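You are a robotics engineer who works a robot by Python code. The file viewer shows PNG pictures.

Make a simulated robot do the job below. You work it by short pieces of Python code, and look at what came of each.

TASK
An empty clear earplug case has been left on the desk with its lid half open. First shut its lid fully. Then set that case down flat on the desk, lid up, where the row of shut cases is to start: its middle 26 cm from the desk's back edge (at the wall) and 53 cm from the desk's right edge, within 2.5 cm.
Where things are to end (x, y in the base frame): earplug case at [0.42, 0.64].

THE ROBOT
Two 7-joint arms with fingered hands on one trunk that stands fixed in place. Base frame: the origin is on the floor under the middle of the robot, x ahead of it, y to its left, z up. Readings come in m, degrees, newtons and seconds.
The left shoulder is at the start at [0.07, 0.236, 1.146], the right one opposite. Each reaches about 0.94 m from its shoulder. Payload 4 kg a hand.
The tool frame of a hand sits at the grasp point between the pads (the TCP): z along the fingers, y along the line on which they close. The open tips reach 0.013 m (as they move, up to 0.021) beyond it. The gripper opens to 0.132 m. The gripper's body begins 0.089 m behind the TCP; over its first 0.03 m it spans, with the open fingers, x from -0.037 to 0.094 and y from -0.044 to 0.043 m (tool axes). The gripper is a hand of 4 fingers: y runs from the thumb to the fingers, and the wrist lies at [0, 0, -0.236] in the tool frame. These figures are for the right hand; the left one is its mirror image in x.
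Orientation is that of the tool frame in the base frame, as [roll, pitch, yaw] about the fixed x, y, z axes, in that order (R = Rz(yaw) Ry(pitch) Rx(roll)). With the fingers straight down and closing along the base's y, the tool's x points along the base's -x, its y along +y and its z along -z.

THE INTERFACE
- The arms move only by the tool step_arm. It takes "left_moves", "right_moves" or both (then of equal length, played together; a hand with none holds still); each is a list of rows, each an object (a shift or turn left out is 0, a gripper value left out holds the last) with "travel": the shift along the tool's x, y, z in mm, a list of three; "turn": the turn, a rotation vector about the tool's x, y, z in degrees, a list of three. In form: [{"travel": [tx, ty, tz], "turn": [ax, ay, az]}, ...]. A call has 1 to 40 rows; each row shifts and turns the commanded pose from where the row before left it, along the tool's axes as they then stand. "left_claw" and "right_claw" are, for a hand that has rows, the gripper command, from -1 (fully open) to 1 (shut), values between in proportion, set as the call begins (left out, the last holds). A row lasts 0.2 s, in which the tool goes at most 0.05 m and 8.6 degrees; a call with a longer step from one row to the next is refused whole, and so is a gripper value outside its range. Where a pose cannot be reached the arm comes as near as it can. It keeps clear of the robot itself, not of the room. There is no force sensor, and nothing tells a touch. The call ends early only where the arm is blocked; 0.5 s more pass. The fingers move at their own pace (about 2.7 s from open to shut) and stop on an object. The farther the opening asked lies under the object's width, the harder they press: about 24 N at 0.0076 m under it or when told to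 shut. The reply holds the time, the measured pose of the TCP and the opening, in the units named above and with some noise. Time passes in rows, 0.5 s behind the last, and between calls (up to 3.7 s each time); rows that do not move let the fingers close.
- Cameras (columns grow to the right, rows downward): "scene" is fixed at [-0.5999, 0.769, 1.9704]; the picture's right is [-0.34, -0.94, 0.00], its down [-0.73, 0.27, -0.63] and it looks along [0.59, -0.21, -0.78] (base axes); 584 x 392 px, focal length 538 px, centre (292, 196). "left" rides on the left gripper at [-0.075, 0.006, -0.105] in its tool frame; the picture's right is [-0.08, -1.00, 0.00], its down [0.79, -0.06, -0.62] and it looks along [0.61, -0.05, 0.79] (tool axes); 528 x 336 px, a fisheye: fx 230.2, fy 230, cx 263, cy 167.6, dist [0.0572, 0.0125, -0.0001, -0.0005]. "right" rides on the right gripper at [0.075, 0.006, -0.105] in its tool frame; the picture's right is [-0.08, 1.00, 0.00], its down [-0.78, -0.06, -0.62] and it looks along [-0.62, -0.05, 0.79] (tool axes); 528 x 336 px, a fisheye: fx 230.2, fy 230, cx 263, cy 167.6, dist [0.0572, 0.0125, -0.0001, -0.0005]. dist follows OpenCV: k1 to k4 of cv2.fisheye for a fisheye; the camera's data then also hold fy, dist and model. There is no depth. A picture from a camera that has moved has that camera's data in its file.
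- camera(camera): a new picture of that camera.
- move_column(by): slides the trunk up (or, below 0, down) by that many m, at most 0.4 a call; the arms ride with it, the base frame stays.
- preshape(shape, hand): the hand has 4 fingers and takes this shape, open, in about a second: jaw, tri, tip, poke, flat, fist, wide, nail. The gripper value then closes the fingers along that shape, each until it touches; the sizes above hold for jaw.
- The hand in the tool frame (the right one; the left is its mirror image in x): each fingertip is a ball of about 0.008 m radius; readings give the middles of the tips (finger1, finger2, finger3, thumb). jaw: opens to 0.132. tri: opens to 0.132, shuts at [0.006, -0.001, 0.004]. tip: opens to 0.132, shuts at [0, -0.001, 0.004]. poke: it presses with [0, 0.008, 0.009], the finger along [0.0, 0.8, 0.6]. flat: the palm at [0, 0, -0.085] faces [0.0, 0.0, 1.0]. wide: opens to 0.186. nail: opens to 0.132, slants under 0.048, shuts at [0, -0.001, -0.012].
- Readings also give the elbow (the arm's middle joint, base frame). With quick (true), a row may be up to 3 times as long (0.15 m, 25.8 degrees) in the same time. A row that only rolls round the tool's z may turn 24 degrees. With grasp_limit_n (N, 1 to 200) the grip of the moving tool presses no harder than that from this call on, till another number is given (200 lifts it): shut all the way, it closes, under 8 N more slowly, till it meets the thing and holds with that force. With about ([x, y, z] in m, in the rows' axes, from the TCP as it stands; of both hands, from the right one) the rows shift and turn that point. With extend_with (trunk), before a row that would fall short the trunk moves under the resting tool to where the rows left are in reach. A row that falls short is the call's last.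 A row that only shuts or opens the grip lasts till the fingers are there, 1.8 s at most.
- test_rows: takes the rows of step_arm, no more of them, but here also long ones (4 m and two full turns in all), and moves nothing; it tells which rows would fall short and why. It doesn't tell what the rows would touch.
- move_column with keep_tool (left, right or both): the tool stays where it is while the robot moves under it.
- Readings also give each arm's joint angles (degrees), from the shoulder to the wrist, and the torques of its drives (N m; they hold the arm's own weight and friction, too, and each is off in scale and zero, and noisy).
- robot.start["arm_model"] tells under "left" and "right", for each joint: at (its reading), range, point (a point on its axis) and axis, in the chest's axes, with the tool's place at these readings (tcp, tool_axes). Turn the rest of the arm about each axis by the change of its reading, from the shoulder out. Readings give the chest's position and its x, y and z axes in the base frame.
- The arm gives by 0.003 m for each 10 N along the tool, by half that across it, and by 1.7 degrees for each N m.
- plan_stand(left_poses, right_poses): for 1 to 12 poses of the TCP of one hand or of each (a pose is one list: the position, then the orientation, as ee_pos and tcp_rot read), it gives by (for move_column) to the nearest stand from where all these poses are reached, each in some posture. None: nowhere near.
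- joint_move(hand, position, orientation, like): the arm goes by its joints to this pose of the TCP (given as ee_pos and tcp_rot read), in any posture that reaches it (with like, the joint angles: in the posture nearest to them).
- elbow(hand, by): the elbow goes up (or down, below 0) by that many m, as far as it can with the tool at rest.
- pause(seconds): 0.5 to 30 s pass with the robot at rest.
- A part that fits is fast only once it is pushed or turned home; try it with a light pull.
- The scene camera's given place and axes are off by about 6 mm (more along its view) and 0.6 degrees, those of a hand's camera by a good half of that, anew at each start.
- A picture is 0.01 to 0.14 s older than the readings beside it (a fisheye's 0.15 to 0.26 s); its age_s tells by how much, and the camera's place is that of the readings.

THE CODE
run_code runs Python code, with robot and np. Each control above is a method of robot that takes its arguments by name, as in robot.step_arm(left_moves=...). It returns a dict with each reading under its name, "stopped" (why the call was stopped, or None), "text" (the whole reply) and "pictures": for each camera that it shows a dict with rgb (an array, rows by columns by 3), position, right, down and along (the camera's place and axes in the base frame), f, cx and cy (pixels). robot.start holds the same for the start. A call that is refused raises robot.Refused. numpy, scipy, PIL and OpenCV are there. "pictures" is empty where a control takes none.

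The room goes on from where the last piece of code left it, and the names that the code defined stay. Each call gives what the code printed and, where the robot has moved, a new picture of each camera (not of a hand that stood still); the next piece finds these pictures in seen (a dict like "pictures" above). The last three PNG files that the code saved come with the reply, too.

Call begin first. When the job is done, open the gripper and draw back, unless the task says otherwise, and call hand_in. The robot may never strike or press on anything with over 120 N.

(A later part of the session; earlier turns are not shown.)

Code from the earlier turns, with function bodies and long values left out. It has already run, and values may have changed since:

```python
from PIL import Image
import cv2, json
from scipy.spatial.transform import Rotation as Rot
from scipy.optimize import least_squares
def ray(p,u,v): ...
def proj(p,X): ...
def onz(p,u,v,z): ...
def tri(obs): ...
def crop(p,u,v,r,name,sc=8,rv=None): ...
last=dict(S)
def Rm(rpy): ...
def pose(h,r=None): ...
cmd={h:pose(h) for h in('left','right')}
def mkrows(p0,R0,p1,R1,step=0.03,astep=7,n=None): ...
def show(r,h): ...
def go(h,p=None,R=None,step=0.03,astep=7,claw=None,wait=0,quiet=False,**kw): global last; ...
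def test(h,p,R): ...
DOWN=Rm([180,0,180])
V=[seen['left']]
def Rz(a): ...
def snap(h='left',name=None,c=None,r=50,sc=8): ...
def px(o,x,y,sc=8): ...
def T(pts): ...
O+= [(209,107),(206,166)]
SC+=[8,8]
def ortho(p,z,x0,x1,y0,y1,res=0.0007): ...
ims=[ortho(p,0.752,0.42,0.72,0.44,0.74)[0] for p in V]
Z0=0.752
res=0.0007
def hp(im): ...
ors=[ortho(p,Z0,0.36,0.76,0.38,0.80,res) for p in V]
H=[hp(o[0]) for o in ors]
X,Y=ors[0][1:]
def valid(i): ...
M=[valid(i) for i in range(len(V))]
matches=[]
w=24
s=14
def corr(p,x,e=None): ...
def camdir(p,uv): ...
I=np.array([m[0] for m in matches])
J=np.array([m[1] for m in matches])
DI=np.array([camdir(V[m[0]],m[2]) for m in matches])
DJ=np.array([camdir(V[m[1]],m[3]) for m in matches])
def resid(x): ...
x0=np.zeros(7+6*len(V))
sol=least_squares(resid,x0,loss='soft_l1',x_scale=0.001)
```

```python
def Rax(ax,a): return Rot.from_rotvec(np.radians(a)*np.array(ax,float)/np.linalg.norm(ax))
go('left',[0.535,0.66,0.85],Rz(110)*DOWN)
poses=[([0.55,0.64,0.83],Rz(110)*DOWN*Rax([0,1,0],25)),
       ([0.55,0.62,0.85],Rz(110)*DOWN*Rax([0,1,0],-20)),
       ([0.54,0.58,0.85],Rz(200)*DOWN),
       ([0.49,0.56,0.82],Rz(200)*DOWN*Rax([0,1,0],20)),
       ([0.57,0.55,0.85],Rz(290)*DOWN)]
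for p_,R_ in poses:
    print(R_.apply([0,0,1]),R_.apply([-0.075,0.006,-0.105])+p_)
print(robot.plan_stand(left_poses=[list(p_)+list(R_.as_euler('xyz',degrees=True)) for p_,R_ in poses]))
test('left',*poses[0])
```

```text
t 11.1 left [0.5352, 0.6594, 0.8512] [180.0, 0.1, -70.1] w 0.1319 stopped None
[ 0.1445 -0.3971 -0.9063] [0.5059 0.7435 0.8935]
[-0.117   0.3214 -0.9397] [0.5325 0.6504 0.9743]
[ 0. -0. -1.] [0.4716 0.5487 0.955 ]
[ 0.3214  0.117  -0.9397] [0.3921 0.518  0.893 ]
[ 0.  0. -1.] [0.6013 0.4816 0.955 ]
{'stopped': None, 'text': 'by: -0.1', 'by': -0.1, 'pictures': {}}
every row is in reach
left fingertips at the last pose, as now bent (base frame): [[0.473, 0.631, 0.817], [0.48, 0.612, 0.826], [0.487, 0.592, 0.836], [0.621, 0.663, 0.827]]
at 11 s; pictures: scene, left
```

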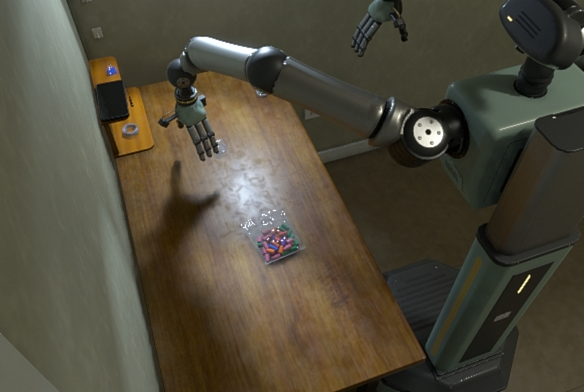

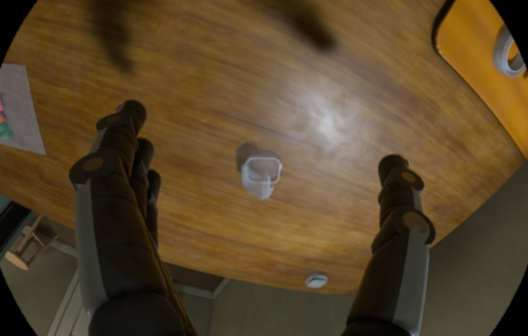

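```python
V.append(seen['left'])
r=robot.move_column(by=-0.1,keep_tool='left');last=r;show(r,'left');show(r,'right');print(r['left_joint angles'],r['left_elbow'])
cmd['right']=pose('right')
for k,(p_,R_) in enumerate(poses[:4]):
    r=go('left',p_,R_,wait=3)
    if r['stopped']:break
    print(r['left_joint angles'])
    V.append(snap(name=f'v{k}.png'))
```

```text
t 13.1 left [0.5339, 0.659, 0.8528] [180.0, 0.1, -70.1] w 0.1319 stopped None
t 13.1 right [0.5468, 0.0804, 0.9329] [-179.8, -0.1, -180.0] w 0.132 stopped None
[-48.6, 135.9, 6.0, 53.1, -62.7, 52.8, -69.6] [0.2812, 0.4742, 1.1922]
t 15.3 left [0.5486, 0.6393, 0.8325] [-179.7, -25.0, -70.1] w 0.1319 stopped None
[-57.5, 129.1, 8.7, 41.2, -47.1, 77.5, -65.4]
v0.png origin 201 84 scale 8
t 17.4 left [0.5491, 0.619, 0.8508] [179.8, 20.1, -70.0] w 0.1319 stopped None
[-48.5, 145.2, 9.1, 66.6, -67.6, 34.6, -56.0]
v1.png origin 208 127 scale 8
t 20.9 left [0.5407, 0.579, 0.8517] [-179.9, -0.1, 20.3] w 0.1319 stopped None
[-42.7, 131.8, 20.2, 68.7, -72.1, 37.9, 28.3]
v2.png origin 202 74 scale 8
t 23.0 left [0.4895, 0.5608, 0.82] [-179.9, -20.0, 19.9] w 0.132 stopped None
[-6.4, 101.4, 9.0, 105.7, -73.3, -1.1, 38.6]
v3.png origin 201 108 scale 8
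at 23 s; pictures: scene, right, left, v1.png, v2.png, v3.png
```

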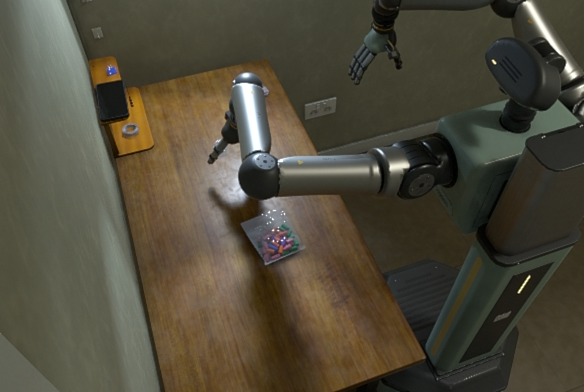

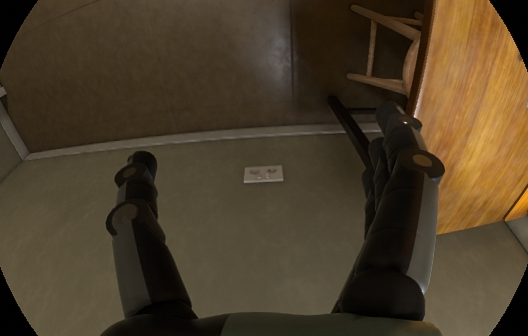

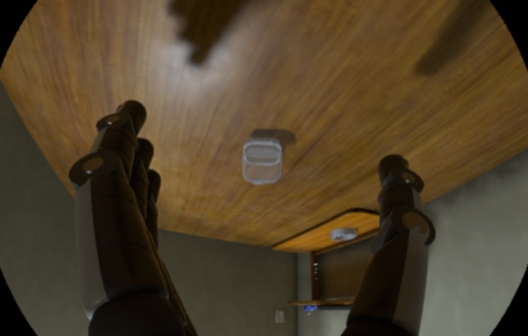

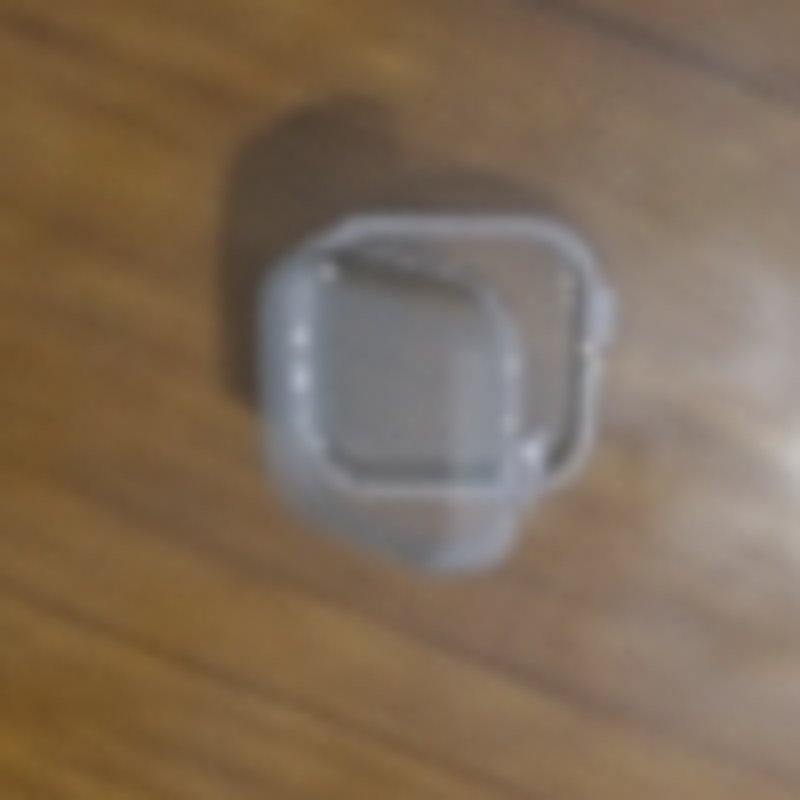

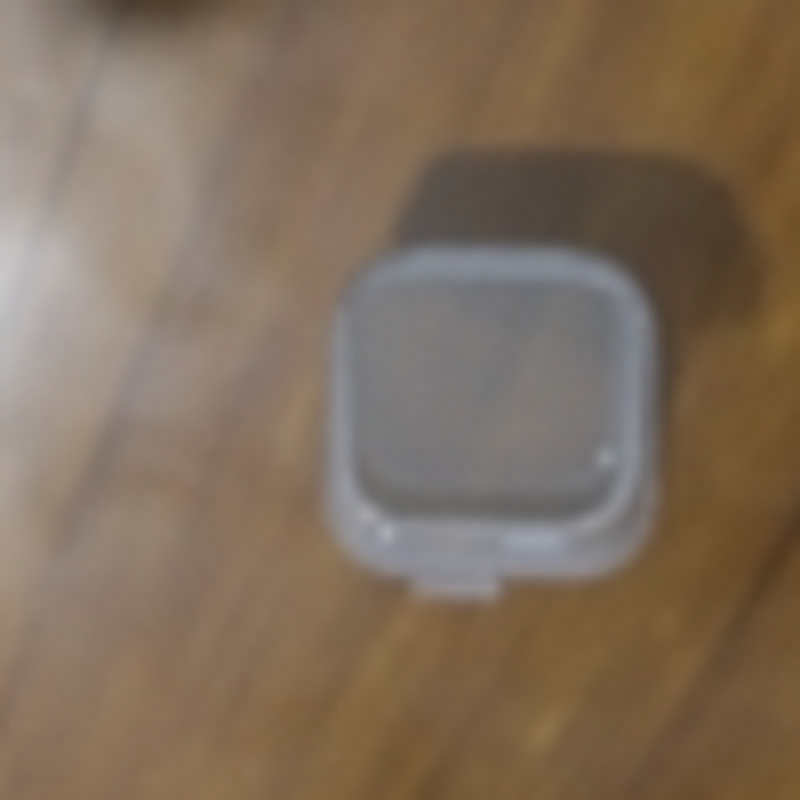

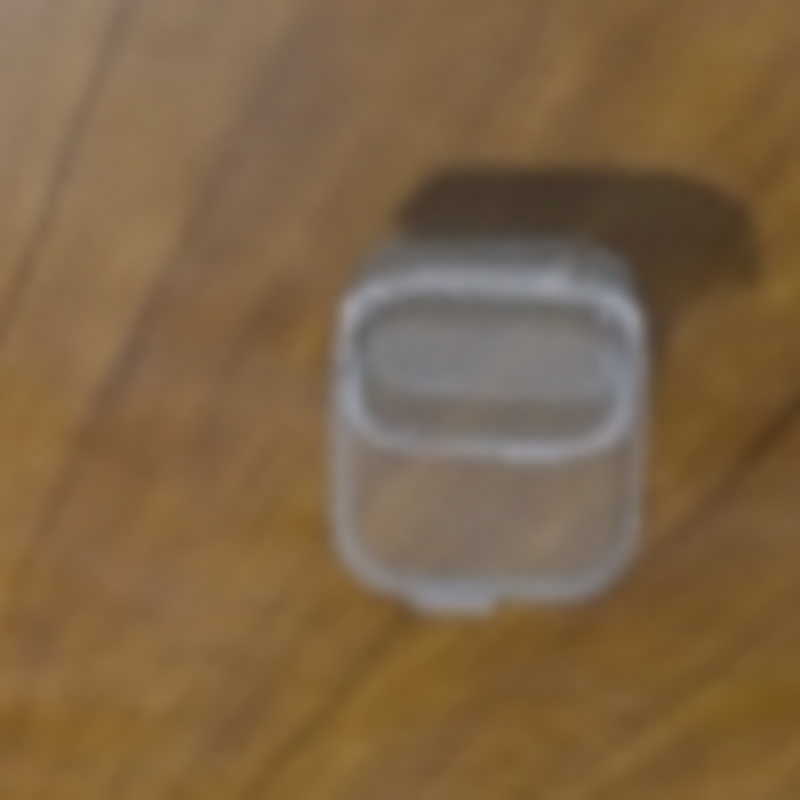

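```python
def calib(V,Z0=0.753):
    global I,J,DI,DJ
    ors=[ortho(p,Z0,0.36,0.76,0.38,0.80,res) for p in V]
    H=[hp(o[0]) for o in ors];X,Y=ors[0][1:]
    def valid(i):
        im=ors[i][0].astype(int);m=(im[...,0]>70)&(im[...,0]-im[...,2]>35)
        m&=np.hypot(X-0.566,Y-0.58)>0.045
        return cv2.erode(m.astype(np.uint8),np.ones((57,57),np.uint8))>0
    M=[valid(i) for i in range(len(V))]
    matches=[];w=24;s=14
    for i in range(len(V)):
      for j in range(i+1,len(V)):
        for a in range(45,X.shape[0]-45,35):
          for b in range(45,X.shape[1]-45,35):
            if not(M[i][a,b] and M[j][a,b]):continue
            c=cv2.matchTemplate(H[j][a-w-s:a+w+s+1,b-w-s:b+w+s+1],H[i][a-w:a+w+1,b-w:b+w+1],cv2.TM_CCOEFF_NORMED)
            ia,ib=np.unravel_index(c.argmax(),c.shape)
            if c.max()<0.7 or min(ia,ib)<1 or max(ia,ib)>2*s-1:continue
            da=0.5*(c[ia-1,ib]-c[ia+1,ib])/(c[ia-1,ib]-2*c[ia,ib]+c[ia+1,ib]);db=0.5*(c[ia,ib-1]-c[ia,ib+1])/(c[ia,ib-1]-2*c[ia,ib]+c[ia,ib+1])
            A=np.array([X[a,b],Y[a,b],Z0]);B=A-np.array([ia+da-s,ib+db-s,0])*res
            matches.append((i,j,proj(V[i],A)[0],proj(V[j],B)[0]))
    I=np.array([m[0] for m in matches]);J=np.array([m[1] for m in matches])
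    DI=np.array([camdir(V[m[0]],m[2]) for m in matches]);DJ=np.array([camdir(V[m[1]],m[3]) for m in matches])
    def resid(x):
        cams=[corr(p,x,x[7+6*k:13+6*k]) for k,p in enumerate(V)]
        Ps=np.array([c['position'] for c in cams]);Rs=np.array([np.array([c['right'],c['down'],c['along']]).T for c in cams])
        def hit(K,D):
            d=np.einsum('nij,nj->ni',Rs[K],D);o=Ps[K];return (o+d*((x[6]-o[:,2])/d[:,2])[:,None])[:,:2]
        r=((hit(I,DI)-hit(J,DJ))/[0.001,0.0005]).ravel()
        r=np.sign(r)*np.sqrt(2*(np.sqrt(1+r*r)-1))
        sg=np.tile([0.0005]*3+[0.002]*3,(len(V),1));sg[[0,2,4]]*=4
        e=x[7:].reshape(-1,6)/sg
        return np.r_[r,x[:3]/0.003,x[3:6]/0.006,e.ravel()]
    x0=np.zeros(7+6*len(V));x0[6]=Z0
    sol=least_squares(resid,x0,x_scale=0.001)
    print(len(matches),sol.x[:7],np.degrees(sol.x[3:6]),np.median(np.abs(sol.fun)));print(sol.x[7:].reshape(-1,6))
    print('sd',np.sqrt(np.diag(np.linalg.inv(sol.jac.T@sol.jac)))[:7])
    return sol.x
xs=calib(V);XL=xs[:6];ZD=xs[6]
VC=[corr(p,xs,xs[7+6*k:13+6*k]) for k,p in enumerate(V)]
def T(pts): return tri([(VC[i],*px(O[i],*q,SC[i])) for i,q in pts.items()])
print('tray tab',T({0:(250,197),1:(235,172),2:(563,170),3:(530,220),4:(638,283),5:(630,290)}))
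print('lid tab',T({0:(345,330),1:(347,345),2:(530,400),3:(503,452),4:(553,490),5:(542,535)}))
```

```text
1787 [-0.0028 -0.0032  0.0075  0.0012  0.0012 -0.0041  0.7517] [ 0.069   0.0704 -0.2364] 0.12167207529900229
[[ 0.0008 -0.0002 -0.0007  0.0011 -0.0024 -0.0017]
 [-0.0001  0.0005  0.0003  0.0015  0.0009 -0.0002]
 [-0.0009  0.0001 -0.0005  0.0001 -0.0002  0.0002]
 [ 0.0001 -0.0001 -0.0001  0.0009 -0.002   0.0006]
 [ 0.0017  0.0006 -0.0009  0.0003  0.0009 -0.0132]
 [ 0.0003 -0.0002  0.0004 -0.0004  0.0009  0.0016]
 [-0.0007 -0.0001  0.0001  0.001  -0.0029  0.    ]
 [ 0.0003 -0.0007 -0.0001 -0.0007 -0.0008 -0.0012]
 [ 0.0005  0.0006 -0.0001  0.0005 -0.0013  0.0004]
 [ 0.0001  0.0001 -0.0004 -0.0021 -0.0004 -0.0001]
 [-0.0005 -0.0003 -0.     -0.0012 -0.0003 -0.0005]]
sd [0.0004 0.0006 0.0011 0.0007 0.0018 0.002  0.0009]
tray tab (array([0.5791, 0.5997, 0.7592]), [0.0002, 0.0, 0.0001, 0.0002, 0.0002, 0.0002])
lid tab (array([0.573 , 0.5891, 0.7857]), [0.0003, 0.0004, 0.0009, 0.0002, 0.0002, 0.0007])
at 23 s; pictures: none, as the robot has not moved
```

```python
def rr(a,b,r,n=6):
    pts=[]
    for k,(sx,sy) in enumerate([(1,1),(-1,1),(-1,-1),(1,-1)]):
        for t in np.linspace(k*np.pi/2,(k+1)*np.pi/2,n): pts.append([sx*(a-r)+r*np.cos(t),sy*(b-r)+r*np.sin(t)])
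    return np.array(pts+[pts[0]])
def model(c,yaw,ang,a=0.0175,b=0.0178,h1=0.0085,h2=0.008,r=0.008,zd=None):
    zd=zd or ZD
    q=rr(a,b,r);L=[]
    for z in(0,h1):L.append(np.c_[q,np.full(len(q),z)])
    hg=np.array([-a,0,h1])
    for z in(h1,h1+h2):L.append(Rax([0,-1,0],ang).apply(np.c_[q,np.full(len(q),z)]-hg)+hg)
    return [Rz(yaw).apply(l)+[c[0],c[1],zd] for l in L]
def overlay(p,L,c,r=40,sc=8,pts=None):
    u,v=proj(p,c)[0].astype(int)
    im=np.array(Image.fromarray(p['rgb']).crop((u-r,v-r,u+r,v+r)).resize((2*r*sc,2*r*sc),Image.BICUBIC))
    for l,col in zip(L,[(0,0,255),(0,255,0),(255,0,0),(255,255,0)]):
        q=((proj(p,l)-[u-r,v-r]+0.5)*sc).astype(np.int32);cv2.polylines(im,[q],False,col,1,cv2.LINE_AA)
    if pts is not None:
        for q in ((proj(p,pts)-[u-r,v-r]+0.5)*sc).astype(int): cv2.circle(im,tuple(int(t) for t in q),3,(255,0,255),-1)
    return im
cc=[0.5638,0.5855];YAW=20
L=model(cc,YAW,47)
ims=[overlay(VC[i],L,[*cc,0.77],38,7) for i in (1,2,5,7,9,10)]
Image.fromarray(np.vstack([np.hstack(ims[:3]),np.hstack(ims[3:6])])).save('a.png')
```

```text
at 23 s; pictures: a.png
```

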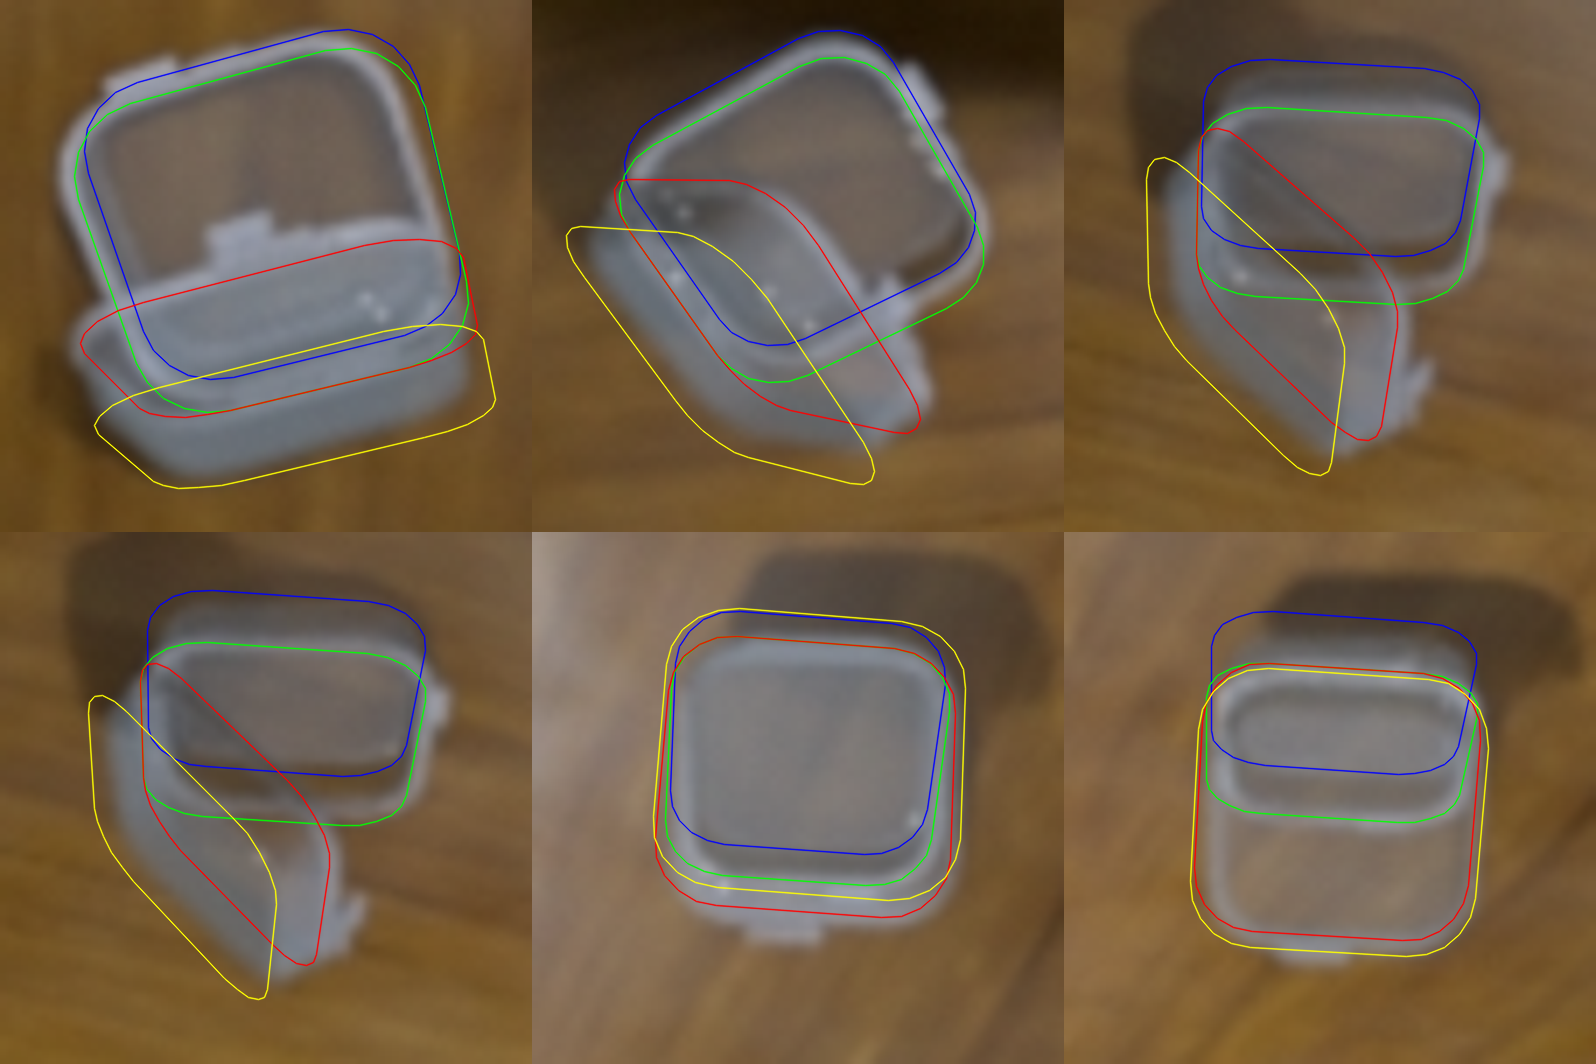

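```python
cc=np.array([0.5648,0.5868]);YAW=22
go('left',[0.53,0.59,0.88],Rz(200)*DOWN)
go('left',[0.55,0.60,0.88],Rz(112)*DOWN)
r=robot.preshape(shape='poke',hand='left');last=r;print(r['text'])
robot.pause(seconds=1)
p=robot.camera(camera='scene')['pictures']['scene']
u,v=proj(p,[0.55,0.6,0.92])[0];crop(p,u,v,50,'a.png',8)
```

```text
t 24.8 left [0.5286, 0.5877, 0.8788] [180.0, -0.2, 20.2] w 0.132 stopped None
t 27.9 left [0.5501, 0.598, 0.8805] [-180.0, 0.0, -68.3] w 0.132 stopped None
time: 29.5
left_ee_pos: [0.5498, 0.5985, 0.8801]
left_tcp_rot: [179.9, 0.0, -68.0]
left_gripper_width: 0.0002
left_shape: poke
left_fingertips: [[-0.0232, 0.0092, -0.0309], [-0.0002, 0.0114, -0.0307], [0.0231, 0.0094, -0.0308], [-0.0004, 0.0052, 0.0037]]
left_joint angles: [-38.4, 144.3, -5.3, 68.8, -45.7, 56.2, -46.8]
left_joint torques: [16.86, 12.3, 3.18, -7.24, 0.02, -0.03, -0.01]
left_elbow: [0.2683, 0.4426, 1.2449]
right_ee_pos: [0.5479, 0.0795, 0.9308]
right_tcp_rot: [-179.9, -0.1, -180.0]
right_gripper_width: 0.132
right_shape: jaw
right_fingertips: [[0.0228, 0.0738, 0.0045], [0.0004, 0.0739, 0.0055], [-0.0231, 0.0735, 0.005], [0.0003, -0.0749, 0.0045]]
right_joint angles: [129.4, -10.5, -117.7, 66.9, -74.1, 49.0, 74.6]
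right_joint torques: [24.02, 7.63, 7.24, -4.5, 0.13, 0.04, -0.12]
right_elbow: [0.3392, -0.1468, 1.2507]
trunk travel left (down, up): [-0.525, 0.415]
chest position: [0.0044, 0.0026, 1.0448]
chest axes: [[1.0, 0.0, -0.0037], [0.0, 1.0, -0.0022], [0.0037, 0.0022, 1.0]]
at 30 s; pictures: scene, left, a.png
```

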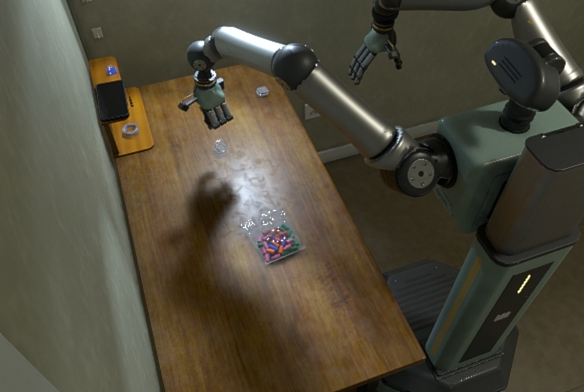

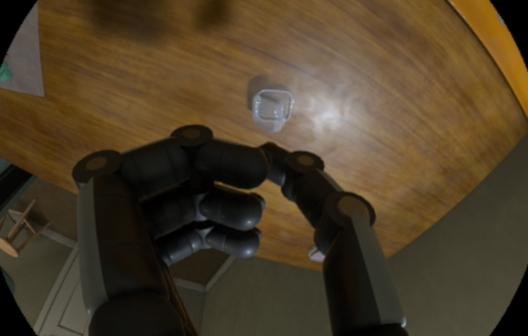

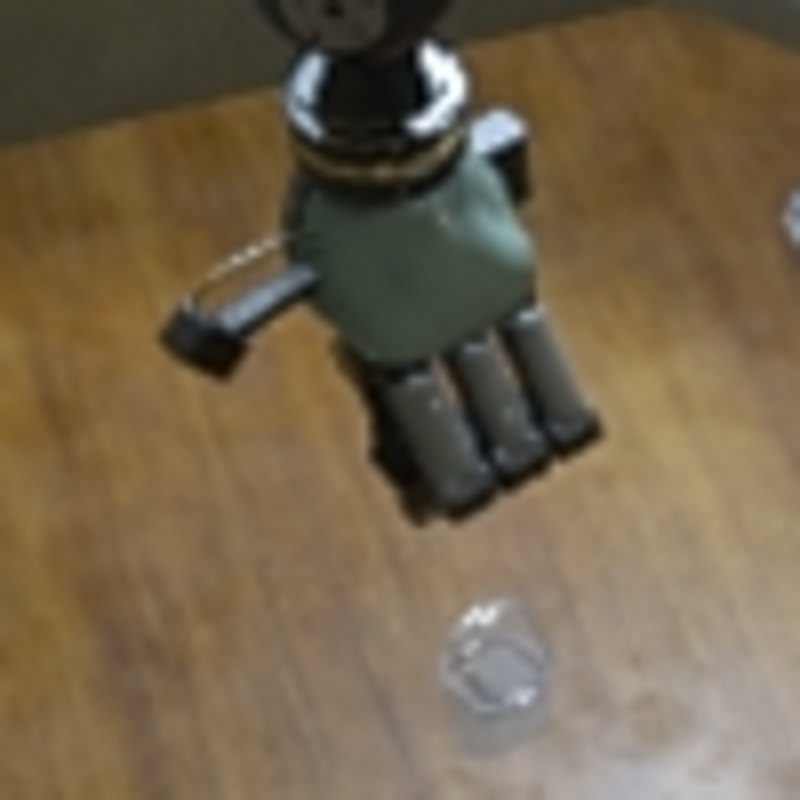

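```python
fw=Rz(YAW).apply([1,0,0]);sd=Rz(YAW).apply([0,1,0]);up=np.array([0,0,1.])
HG=np.array([*cc,0.7595])-0.0178*fw
RP=Rz(YAW+270)*DOWN
tip=np.array(last['left_fingertips'][3])
def ball(th,s0=0.0248,t=0.0075,r=0.008):
    a=np.radians(th);s=s0+r*a
    return HG+fw*(s*np.cos(a)-(t+r)*np.sin(a))+up*(s*np.sin(a)+(t+r)*np.cos(a))
def tcp_for(b,R=RP): return b-R.apply(tip)
go('left',[0.555,0.59,0.88],Rz(200)*DOWN,astep=8)
test('left',tcp_for(ball(50))+[0,0,0.03],RP)
go('left',tcp_for(ball(50))+[0,0,0.05],RP,astep=8)
go('left',tcp_for(ball(50))+[0,0,0.012],RP,step=0.01,wait=3)
print(last['left_joint angles'],last['left_fingertips'],cmd['left'][0])
p=snap();pc=corr(p,XL)
L=model(cc,YAW,46,h1=0.008,h2=0.007)
tp,tR=pose('left')
Image.fromarray(overlay(pc,L,[*cc,0.775],60,7,pts=[tp+tR.apply(last['left_fingertips'][3]),tp+tR.apply(last['left_fingertips'][0])])).save('a.png')
```

```text
t 33.3 left [0.553, 0.5894, 0.8799] [-179.9, 0.0, 20.0] w 0.0002 stopped None
every row is in reach
left fingertips at the last pose, as now bent (base frame): [[0.569, 0.563, 0.861], [0.56, 0.585, 0.861], [0.552, 0.606, 0.862], [0.55, 0.581, 0.824]]
t 36.1 left [0.5503, 0.5813, 0.8492] [-180.0, 0.0, 112.3] w 0.0002 stopped None
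t 37.7 left [0.5506, 0.5814, 0.8113] [-180.0, 0.0, 112.2] w 0.0002 stopped None
[-49.3, 130.5, 24.0, 66.7, -69.4, 35.4, 121.1] [[-0.0231, 0.0111, -0.0326], [0.0004, 0.0111, -0.0327], [0.0226, 0.0105, -0.0331], [0.0, 0.0005, 0.0032]] [0.5513 0.5818 0.8095]
at 38 s; pictures: scene, left, a.png
```

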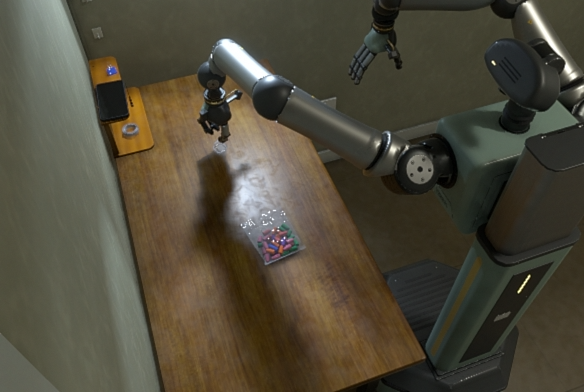

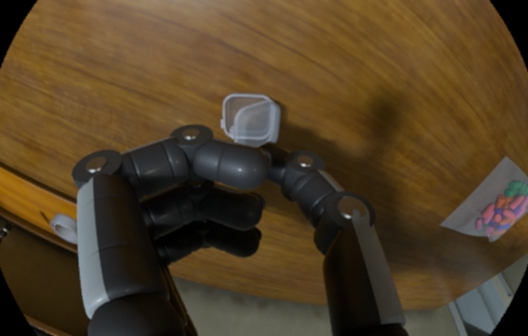

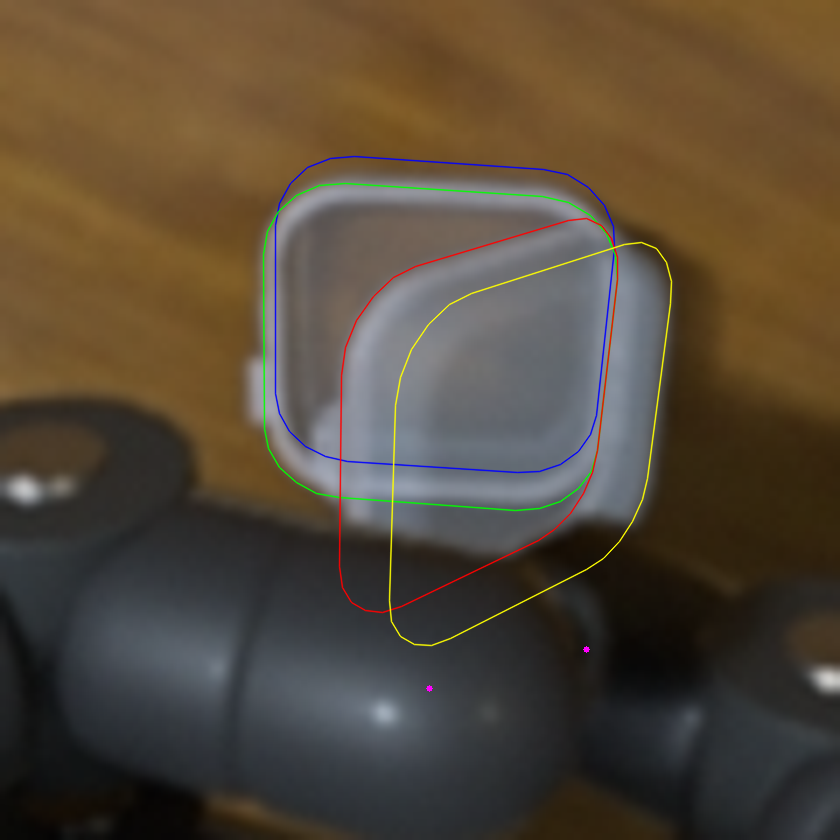

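```python
tip=np.array([0,0.0005,0.0034])
def path(h,pts,wait=0,**kw):
    global last
    p0,R0=cmd[h];rows=[]
    for q in pts:
        rows.append({'travel':[float(x) for x in R0.inv().apply(q-p0)*1000],'turn':[0,0,0]});p0=np.array(q)
    rows+=[{'travel':[0,0,0],'turn':[0,0,0]}]*wait
    r=robot.step_arm(**{h+'_moves':rows},**kw);last=r
    cmd[h]=(p0,R0) if not r['stopped'] else pose(h)
    show(r,h);print('   cmd',p0,'tips',r[h+'_fingertips'],'tq',r[h+'_joint torques'])
    return r
go('left',tcp_for(ball(52))+[0,0,0.006],RP,step=0.004,wait=1)
path('left',[tcp_for(ball(52))+[0,0,0.003]]+[tcp_for(ball(t)) for t in np.arange(52,23,-2)],wait=2)
def look(ang,name='a.png',c=None,yaw=None):
    p=snap();pc=corr(p,XL);c=cc if c is None else c
    L=model(c,YAW if yaw is None else yaw,ang,h1=0.008,h2=0.007)
    tp,tR=pose('left')
    a=overlay(pc,L,[*c,0.765],50,7,pts=[tp+tR.apply(last['left_fingertips'][3])]);b=overlay(pc,[],[*c,0.765],50,7)
    Image.fromarray(np.hstack([a,b])).save(name);return pc
pc=look(24)
```

```text
t 38.5 left [0.553, 0.5819, 0.8033] [-180.0, -0.1, 112.2] w 0.0002 stopped None
t 42.2 left [0.5644, 0.5864, 0.7885] [180.0, -0.1, 112.1] w 0.0002 stopped None
   cmd [0.5658 0.5872 0.7885] tips [[-0.0231, 0.0111, -0.0326], [0.0004, 0.0111, -0.0327], [0.0226, 0.0105, -0.0331], [0.0, 0.0005, 0.0032]] tq [18.5, 8.75, 5.37, -4.86, 0.02, -0.07, -0.02]
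at 42 s; pictures: scene, left, a.png
```

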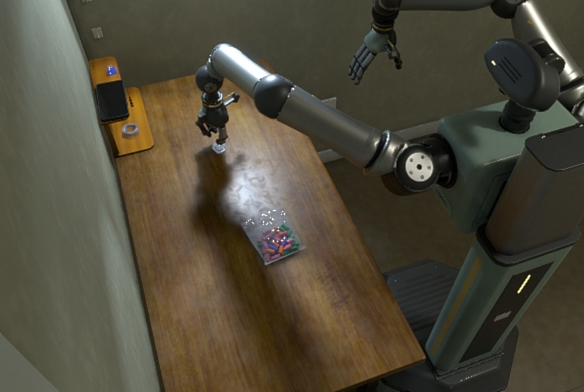

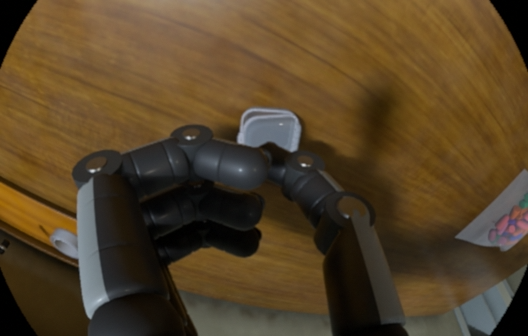

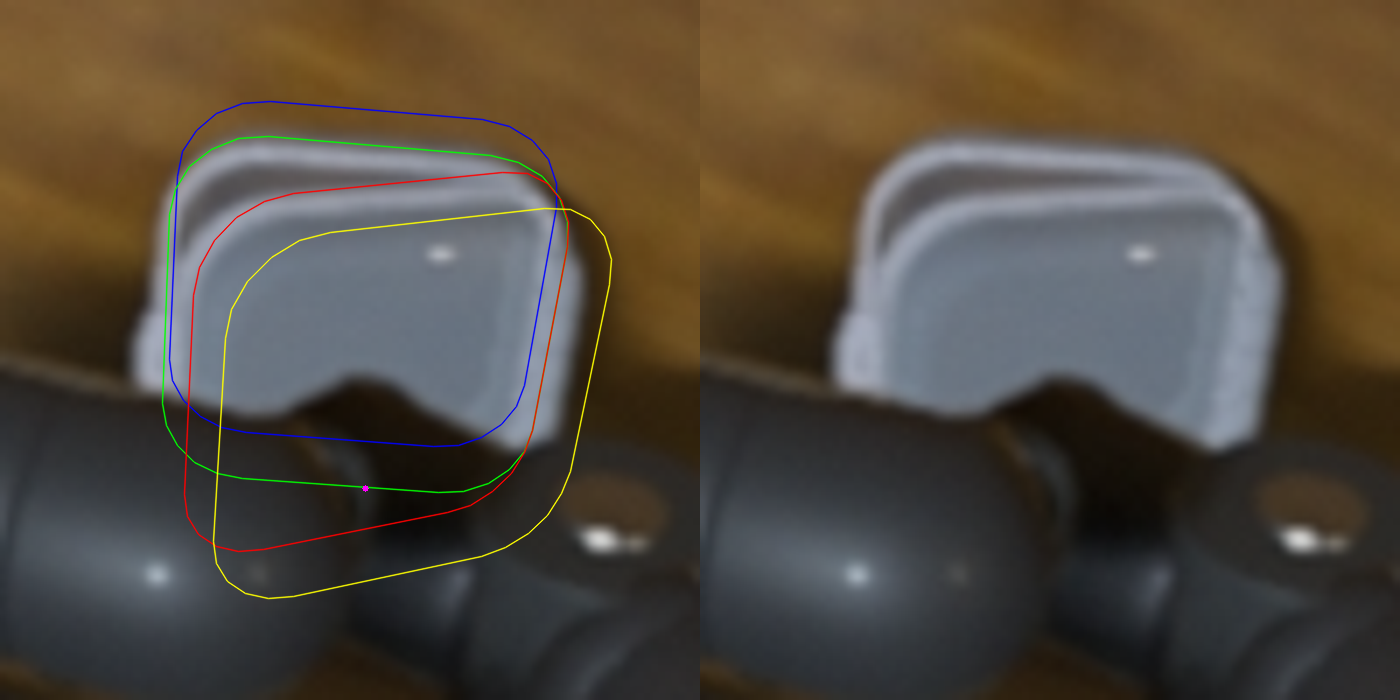

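```python
path('left',[tcp_for(ball(t))+fw*0.002*(22-t)/22 for t in np.arange(22,-1,-2)],wait=2)
cc2=cc+0.001*fw[:2]
pc=look(0,c=cc2)
```

```text
t 45.1 left [0.5708, 0.5878, 0.7805] [179.9, -0.1, 112.1] w 0.0002 stopped None
   cmd [0.5727 0.59   0.7784] tips [[-0.0231, 0.0111, -0.0326], [0.0004, 0.0111, -0.0327], [0.0226, 0.0105, -0.0331], [-0.0001, 0.0011, 0.0022]] tq [17.24, 8.72, 4.5, -4.81, 0.08, -0.04, -0.08]
at 45 s; pictures: scene, left, a.png
```

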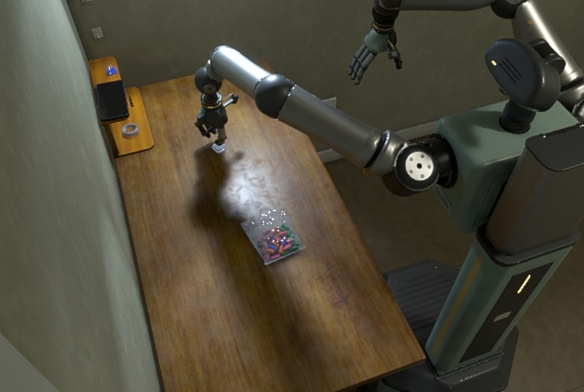

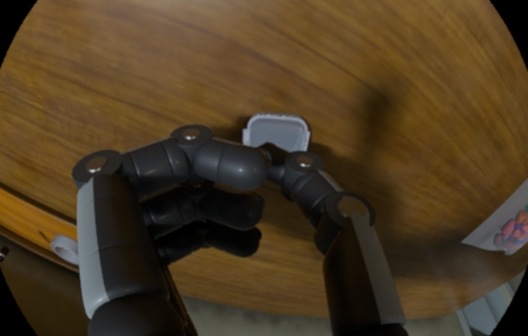

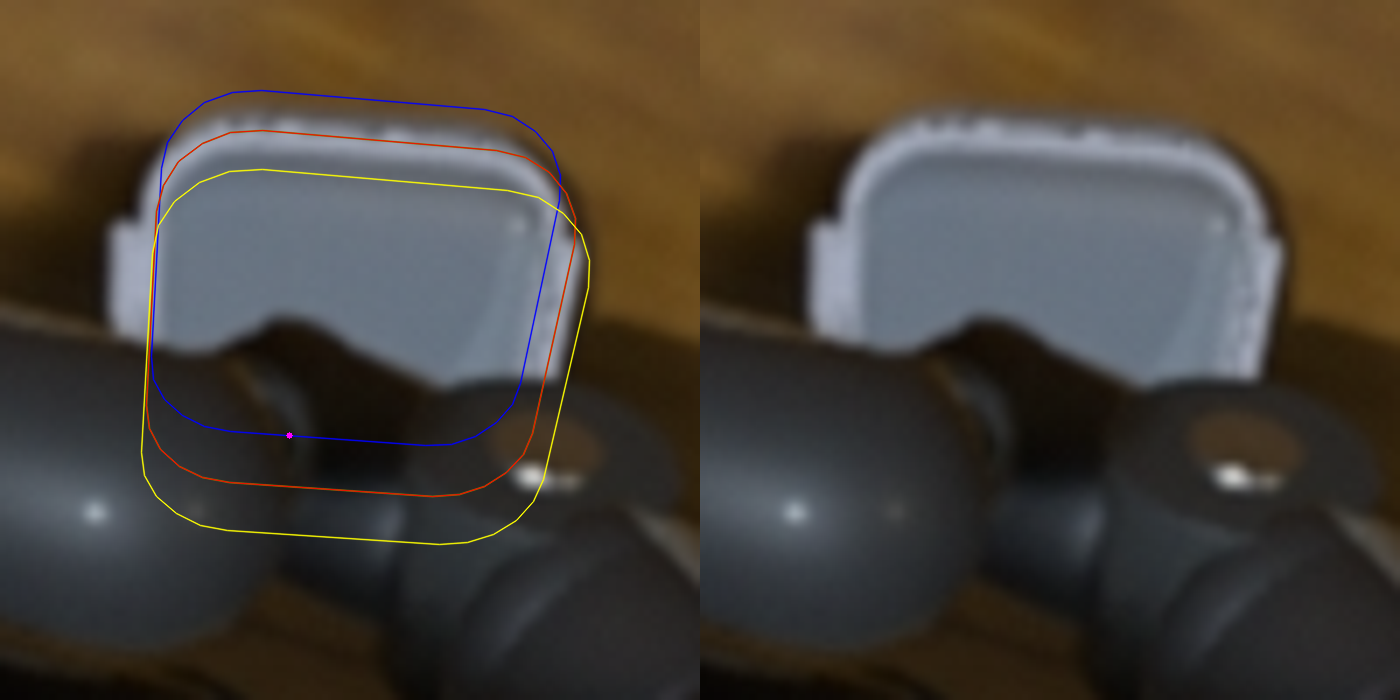

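```python
def tipw(i=3):
    tp,tR=pose('left');return tp+tR.apply(last['left_fingertips'][i])
for k in range(4):
    path('left',[cmd['left'][0]+[0,0,-0.001]],wait=1)
    print('   tip',tipw())
pc=look(0,c=cc2)
```

```text
t 46.0 left [0.5713, 0.588, 0.78] [179.9, -0.1, 112.1] w 0.0002 stopped None
   cmd [0.5727 0.59   0.7774] tips [[-0.0231, 0.0111, -0.0326], [0.0004, 0.0111, -0.0327], [0.0226, 0.0105, -0.0331], [-0.0001, 0.0011, 0.0022]] tq [15.91, 7.59, 4.43, -4.28, 0.07, -0.07, -0.02]
   tip [0.5724 0.5883 0.7778]
t 46.8 left [0.5714, 0.5889, 0.7794] [179.8, -0.1, 112.1] w 0.0002 stopped None
   cmd [0.5727 0.59   0.7764] tips [[-0.0231, 0.0111, -0.0326], [0.0004, 0.0111, -0.0327], [0.0226, 0.0105, -0.0331], [-0.0001, 0.0011, 0.0022]] tq [14.96, 7.35, 4.22, -3.6, 0.06, 0.07, -0.02]
   tip [0.5725 0.5892 0.7772]
t 47.5 left [0.5715, 0.5887, 0.7796] [179.7, -0.1, 112.1] w 0.0002 stopped None
   cmd [0.5727 0.59   0.7754] tips [[-0.0231, 0.0111, -0.0326], [0.0004, 0.0111, -0.0327], [0.0226, 0.0105, -0.0331], [-0.0001, 0.0011, 0.0022]] tq [13.89, 6.72, 3.82, -3.32, -0.03, -0.03, -0.03]
   tip [0.5726 0.589  0.7774]
t 48.4 left [0.5725, 0.5887, 0.7787] [179.7, -0.2, 112.2] w 0.0002 stopped None
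   cmd [0.5727 0.59   0.7744] tips [[-0.0231, 0.0111, -0.0326], [0.0004, 0.0111, -0.0327], [0.0226, 0.0105, -0.0331], [0.0003, -0.0005, 0.0033]] tq [13.16, 6.52, 3.86, -2.4, 0.16, 0.2, -0.03]
   tip [0.5719 0.5888 0.7754]
at 49 s; pictures: scene, a.png
```

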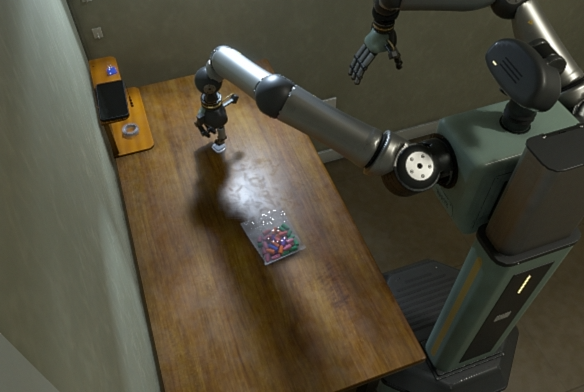

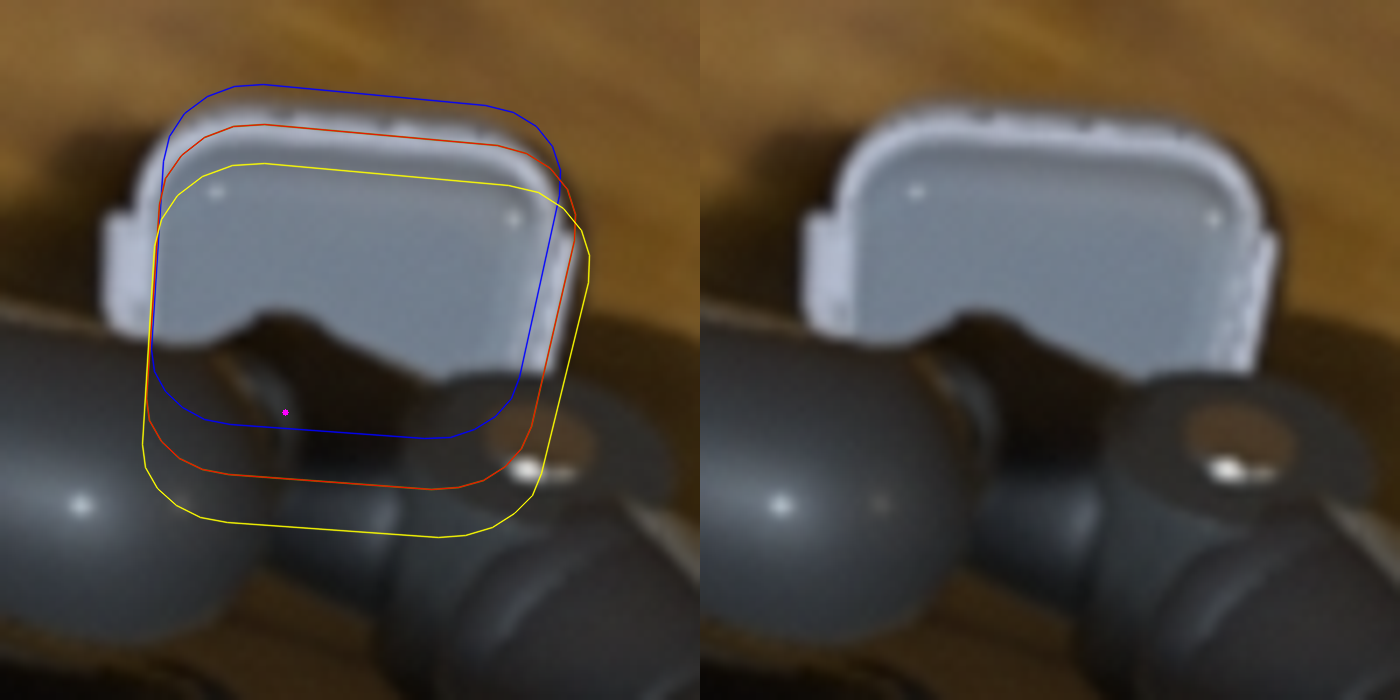

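```python
pr=[pc]
for k in range(2):
    path('left',[cmd['left'][0]+[0,0,-0.001]],wait=2)
    print('   tip',tipw())
    pr.append(corr(snap(),XL))
path('left',[cmd['left'][0]+[0,0,0.002*k] for k in range(1,8)],wait=2)
pr.append(corr(snap(),XL))
Image.fromarray(np.vstack([np.hstack([overlay(q,[],[*cc2,0.765],45,7) for q in pr[i:i+2]]) for i in(0,2)])).save('a.png')
```

```text
t 53.6 left [0.572, 0.5884, 0.7785] [179.7, 0.0, 112.1] w 0.0002 stopped None
   cmd [0.5727 0.59   0.7734] tips [[-0.0231, 0.0111, -0.0326], [0.0004, 0.0111, -0.0327], [0.0226, 0.0105, -0.0331], [0.0003, -0.0005, 0.0033]] tq [12.38, 6.06, 3.38, -2.67, 0.13, -0.19, 0.0]
   tip [0.5714 0.5885 0.7752]
t 54.7 left [0.5723, 0.5882, 0.7784] [179.6, -0.2, 112.2] w 0.0002 stopped None
   cmd [0.5727 0.59   0.7724] tips [[-0.0231, 0.0111, -0.0326], [0.0004, 0.0111, -0.0327], [0.0226, 0.0105, -0.0331], [0.0001, 0.0009, 0.003]] tq [11.45, 5.76, 3.13, -1.95, 0.32, 0.02, -0.01]
   tip [0.5731 0.5887 0.7754]
t 56.9 left [0.5718, 0.589, 0.7871] [180.0, -0.1, 112.1] w 0.0002 stopped None
   cmd [0.5727 0.59   0.7864] tips [[-0.0231, 0.0111, -0.0326], [0.0004, 0.0111, -0.0327], [0.0226, 0.0105, -0.0331], [-0.0003, -0.0007, 0.0052]] tq [18.53, 9.3, 5.06, -5.41, 0.04, 0.0, -0.01]
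at 57 s; pictures: scene, left, a.png
```

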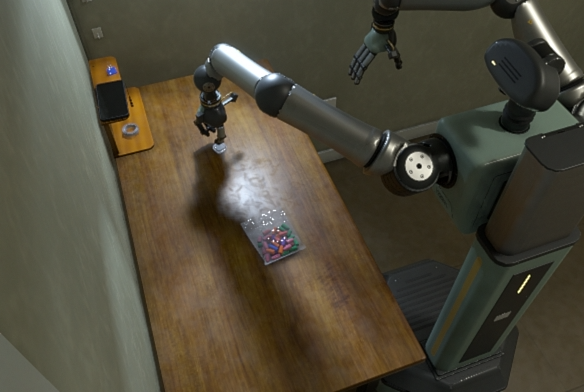

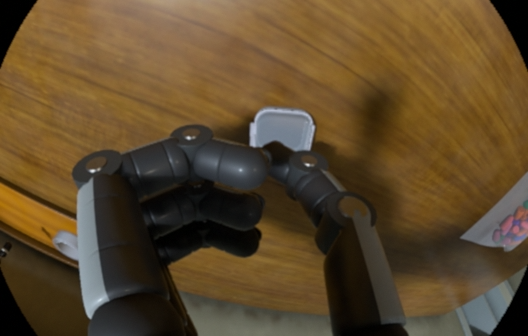

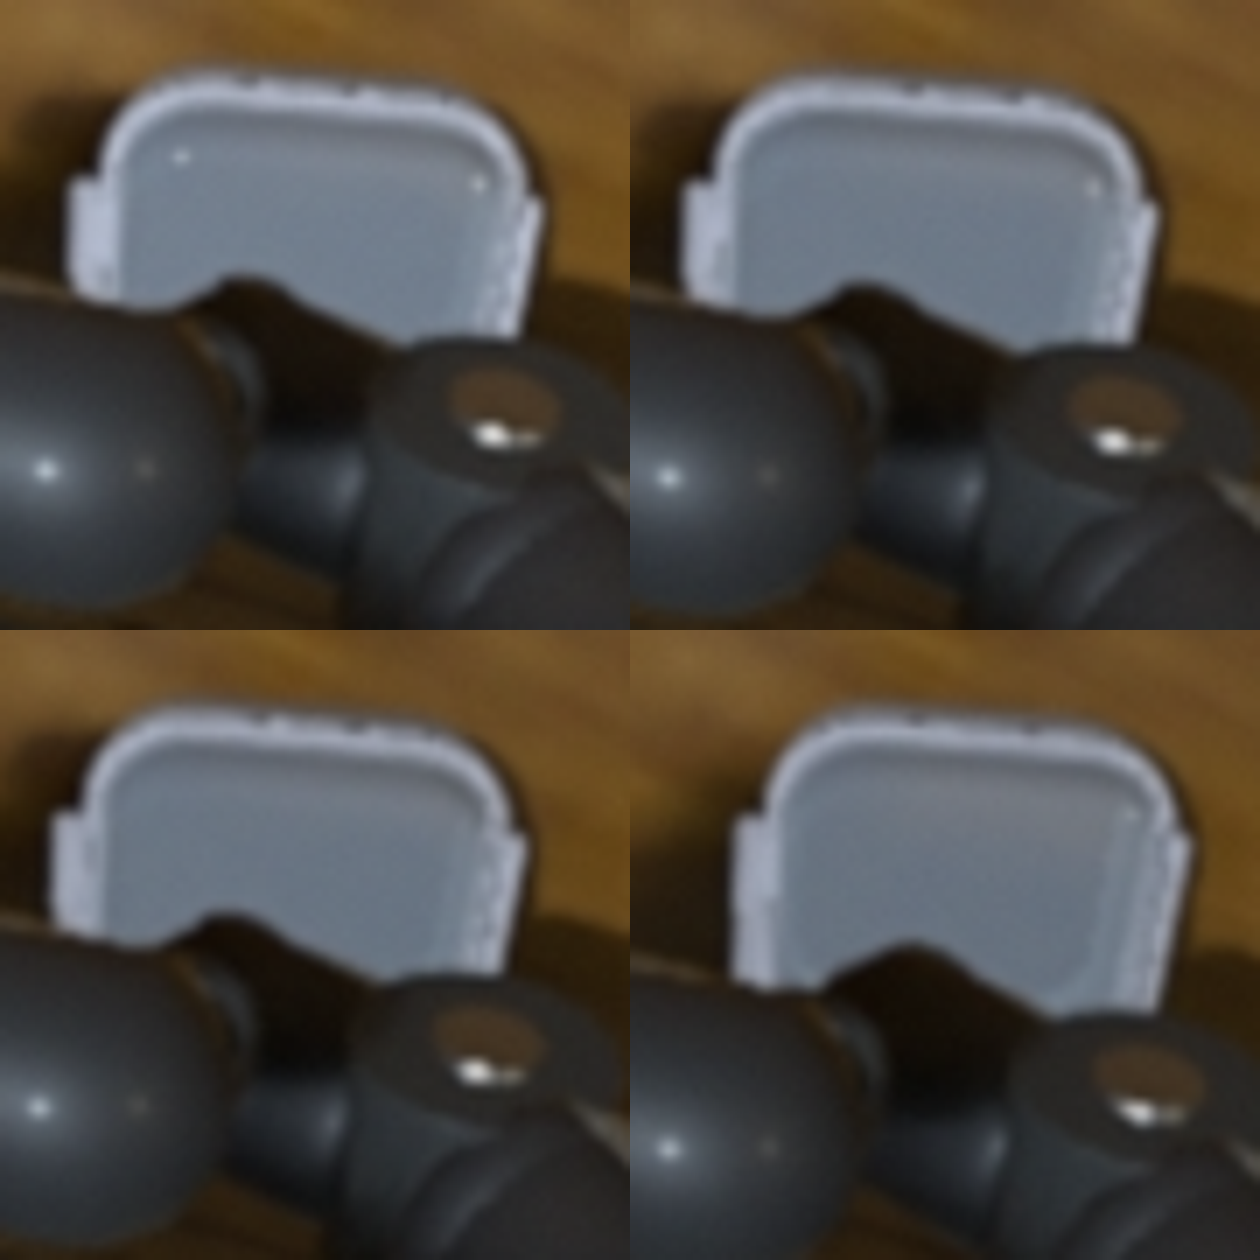

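```python
go('left',[0.57,0.58,0.86],RP)
r=robot.preshape(shape='jaw',hand='left');last=r
go('left',claw=-1,wait=8)
Rv=RP*Rax([0,1,0],52)
C=np.array([*cc2,0.76])
pv=C-0.02*sd;pv[2]=0.805
print(Rv.apply([0,0,1]),pv+Rv.apply([-0.075,0.006,-0.105]))
test('left',pv+[0,0,0.05],Rv)
```

```text
t 58.0 left [0.5691, 0.5775, 0.8601] [179.9, 0.0, 112.1] w 0.0002 stopped None
t 60.8 left [0.5689, 0.5772, 0.8598] [180.0, -0.1, 112.1] w 0.1316 stopped None
[-0.2952  0.7306 -0.6157] [0.6271 0.4513 0.8105]
left hand would fall short: row 4, 5, 6, 7 (row 4: joint 2, 5 at its end (1 is at the shoulder); short by 0.002 m and 4.0 degrees; another posture of the arm reaches the last pose; with extend_with the robot looks for a place from which the rows are in reach)
left fingertips at the last pose, as now bent (base frame): [[0.644, 0.586, 0.835], [0.639, 0.599, 0.853], [0.634, 0.612, 0.871], [0.501, 0.541, 0.854]]
at 61 s; pictures: scene, left
```

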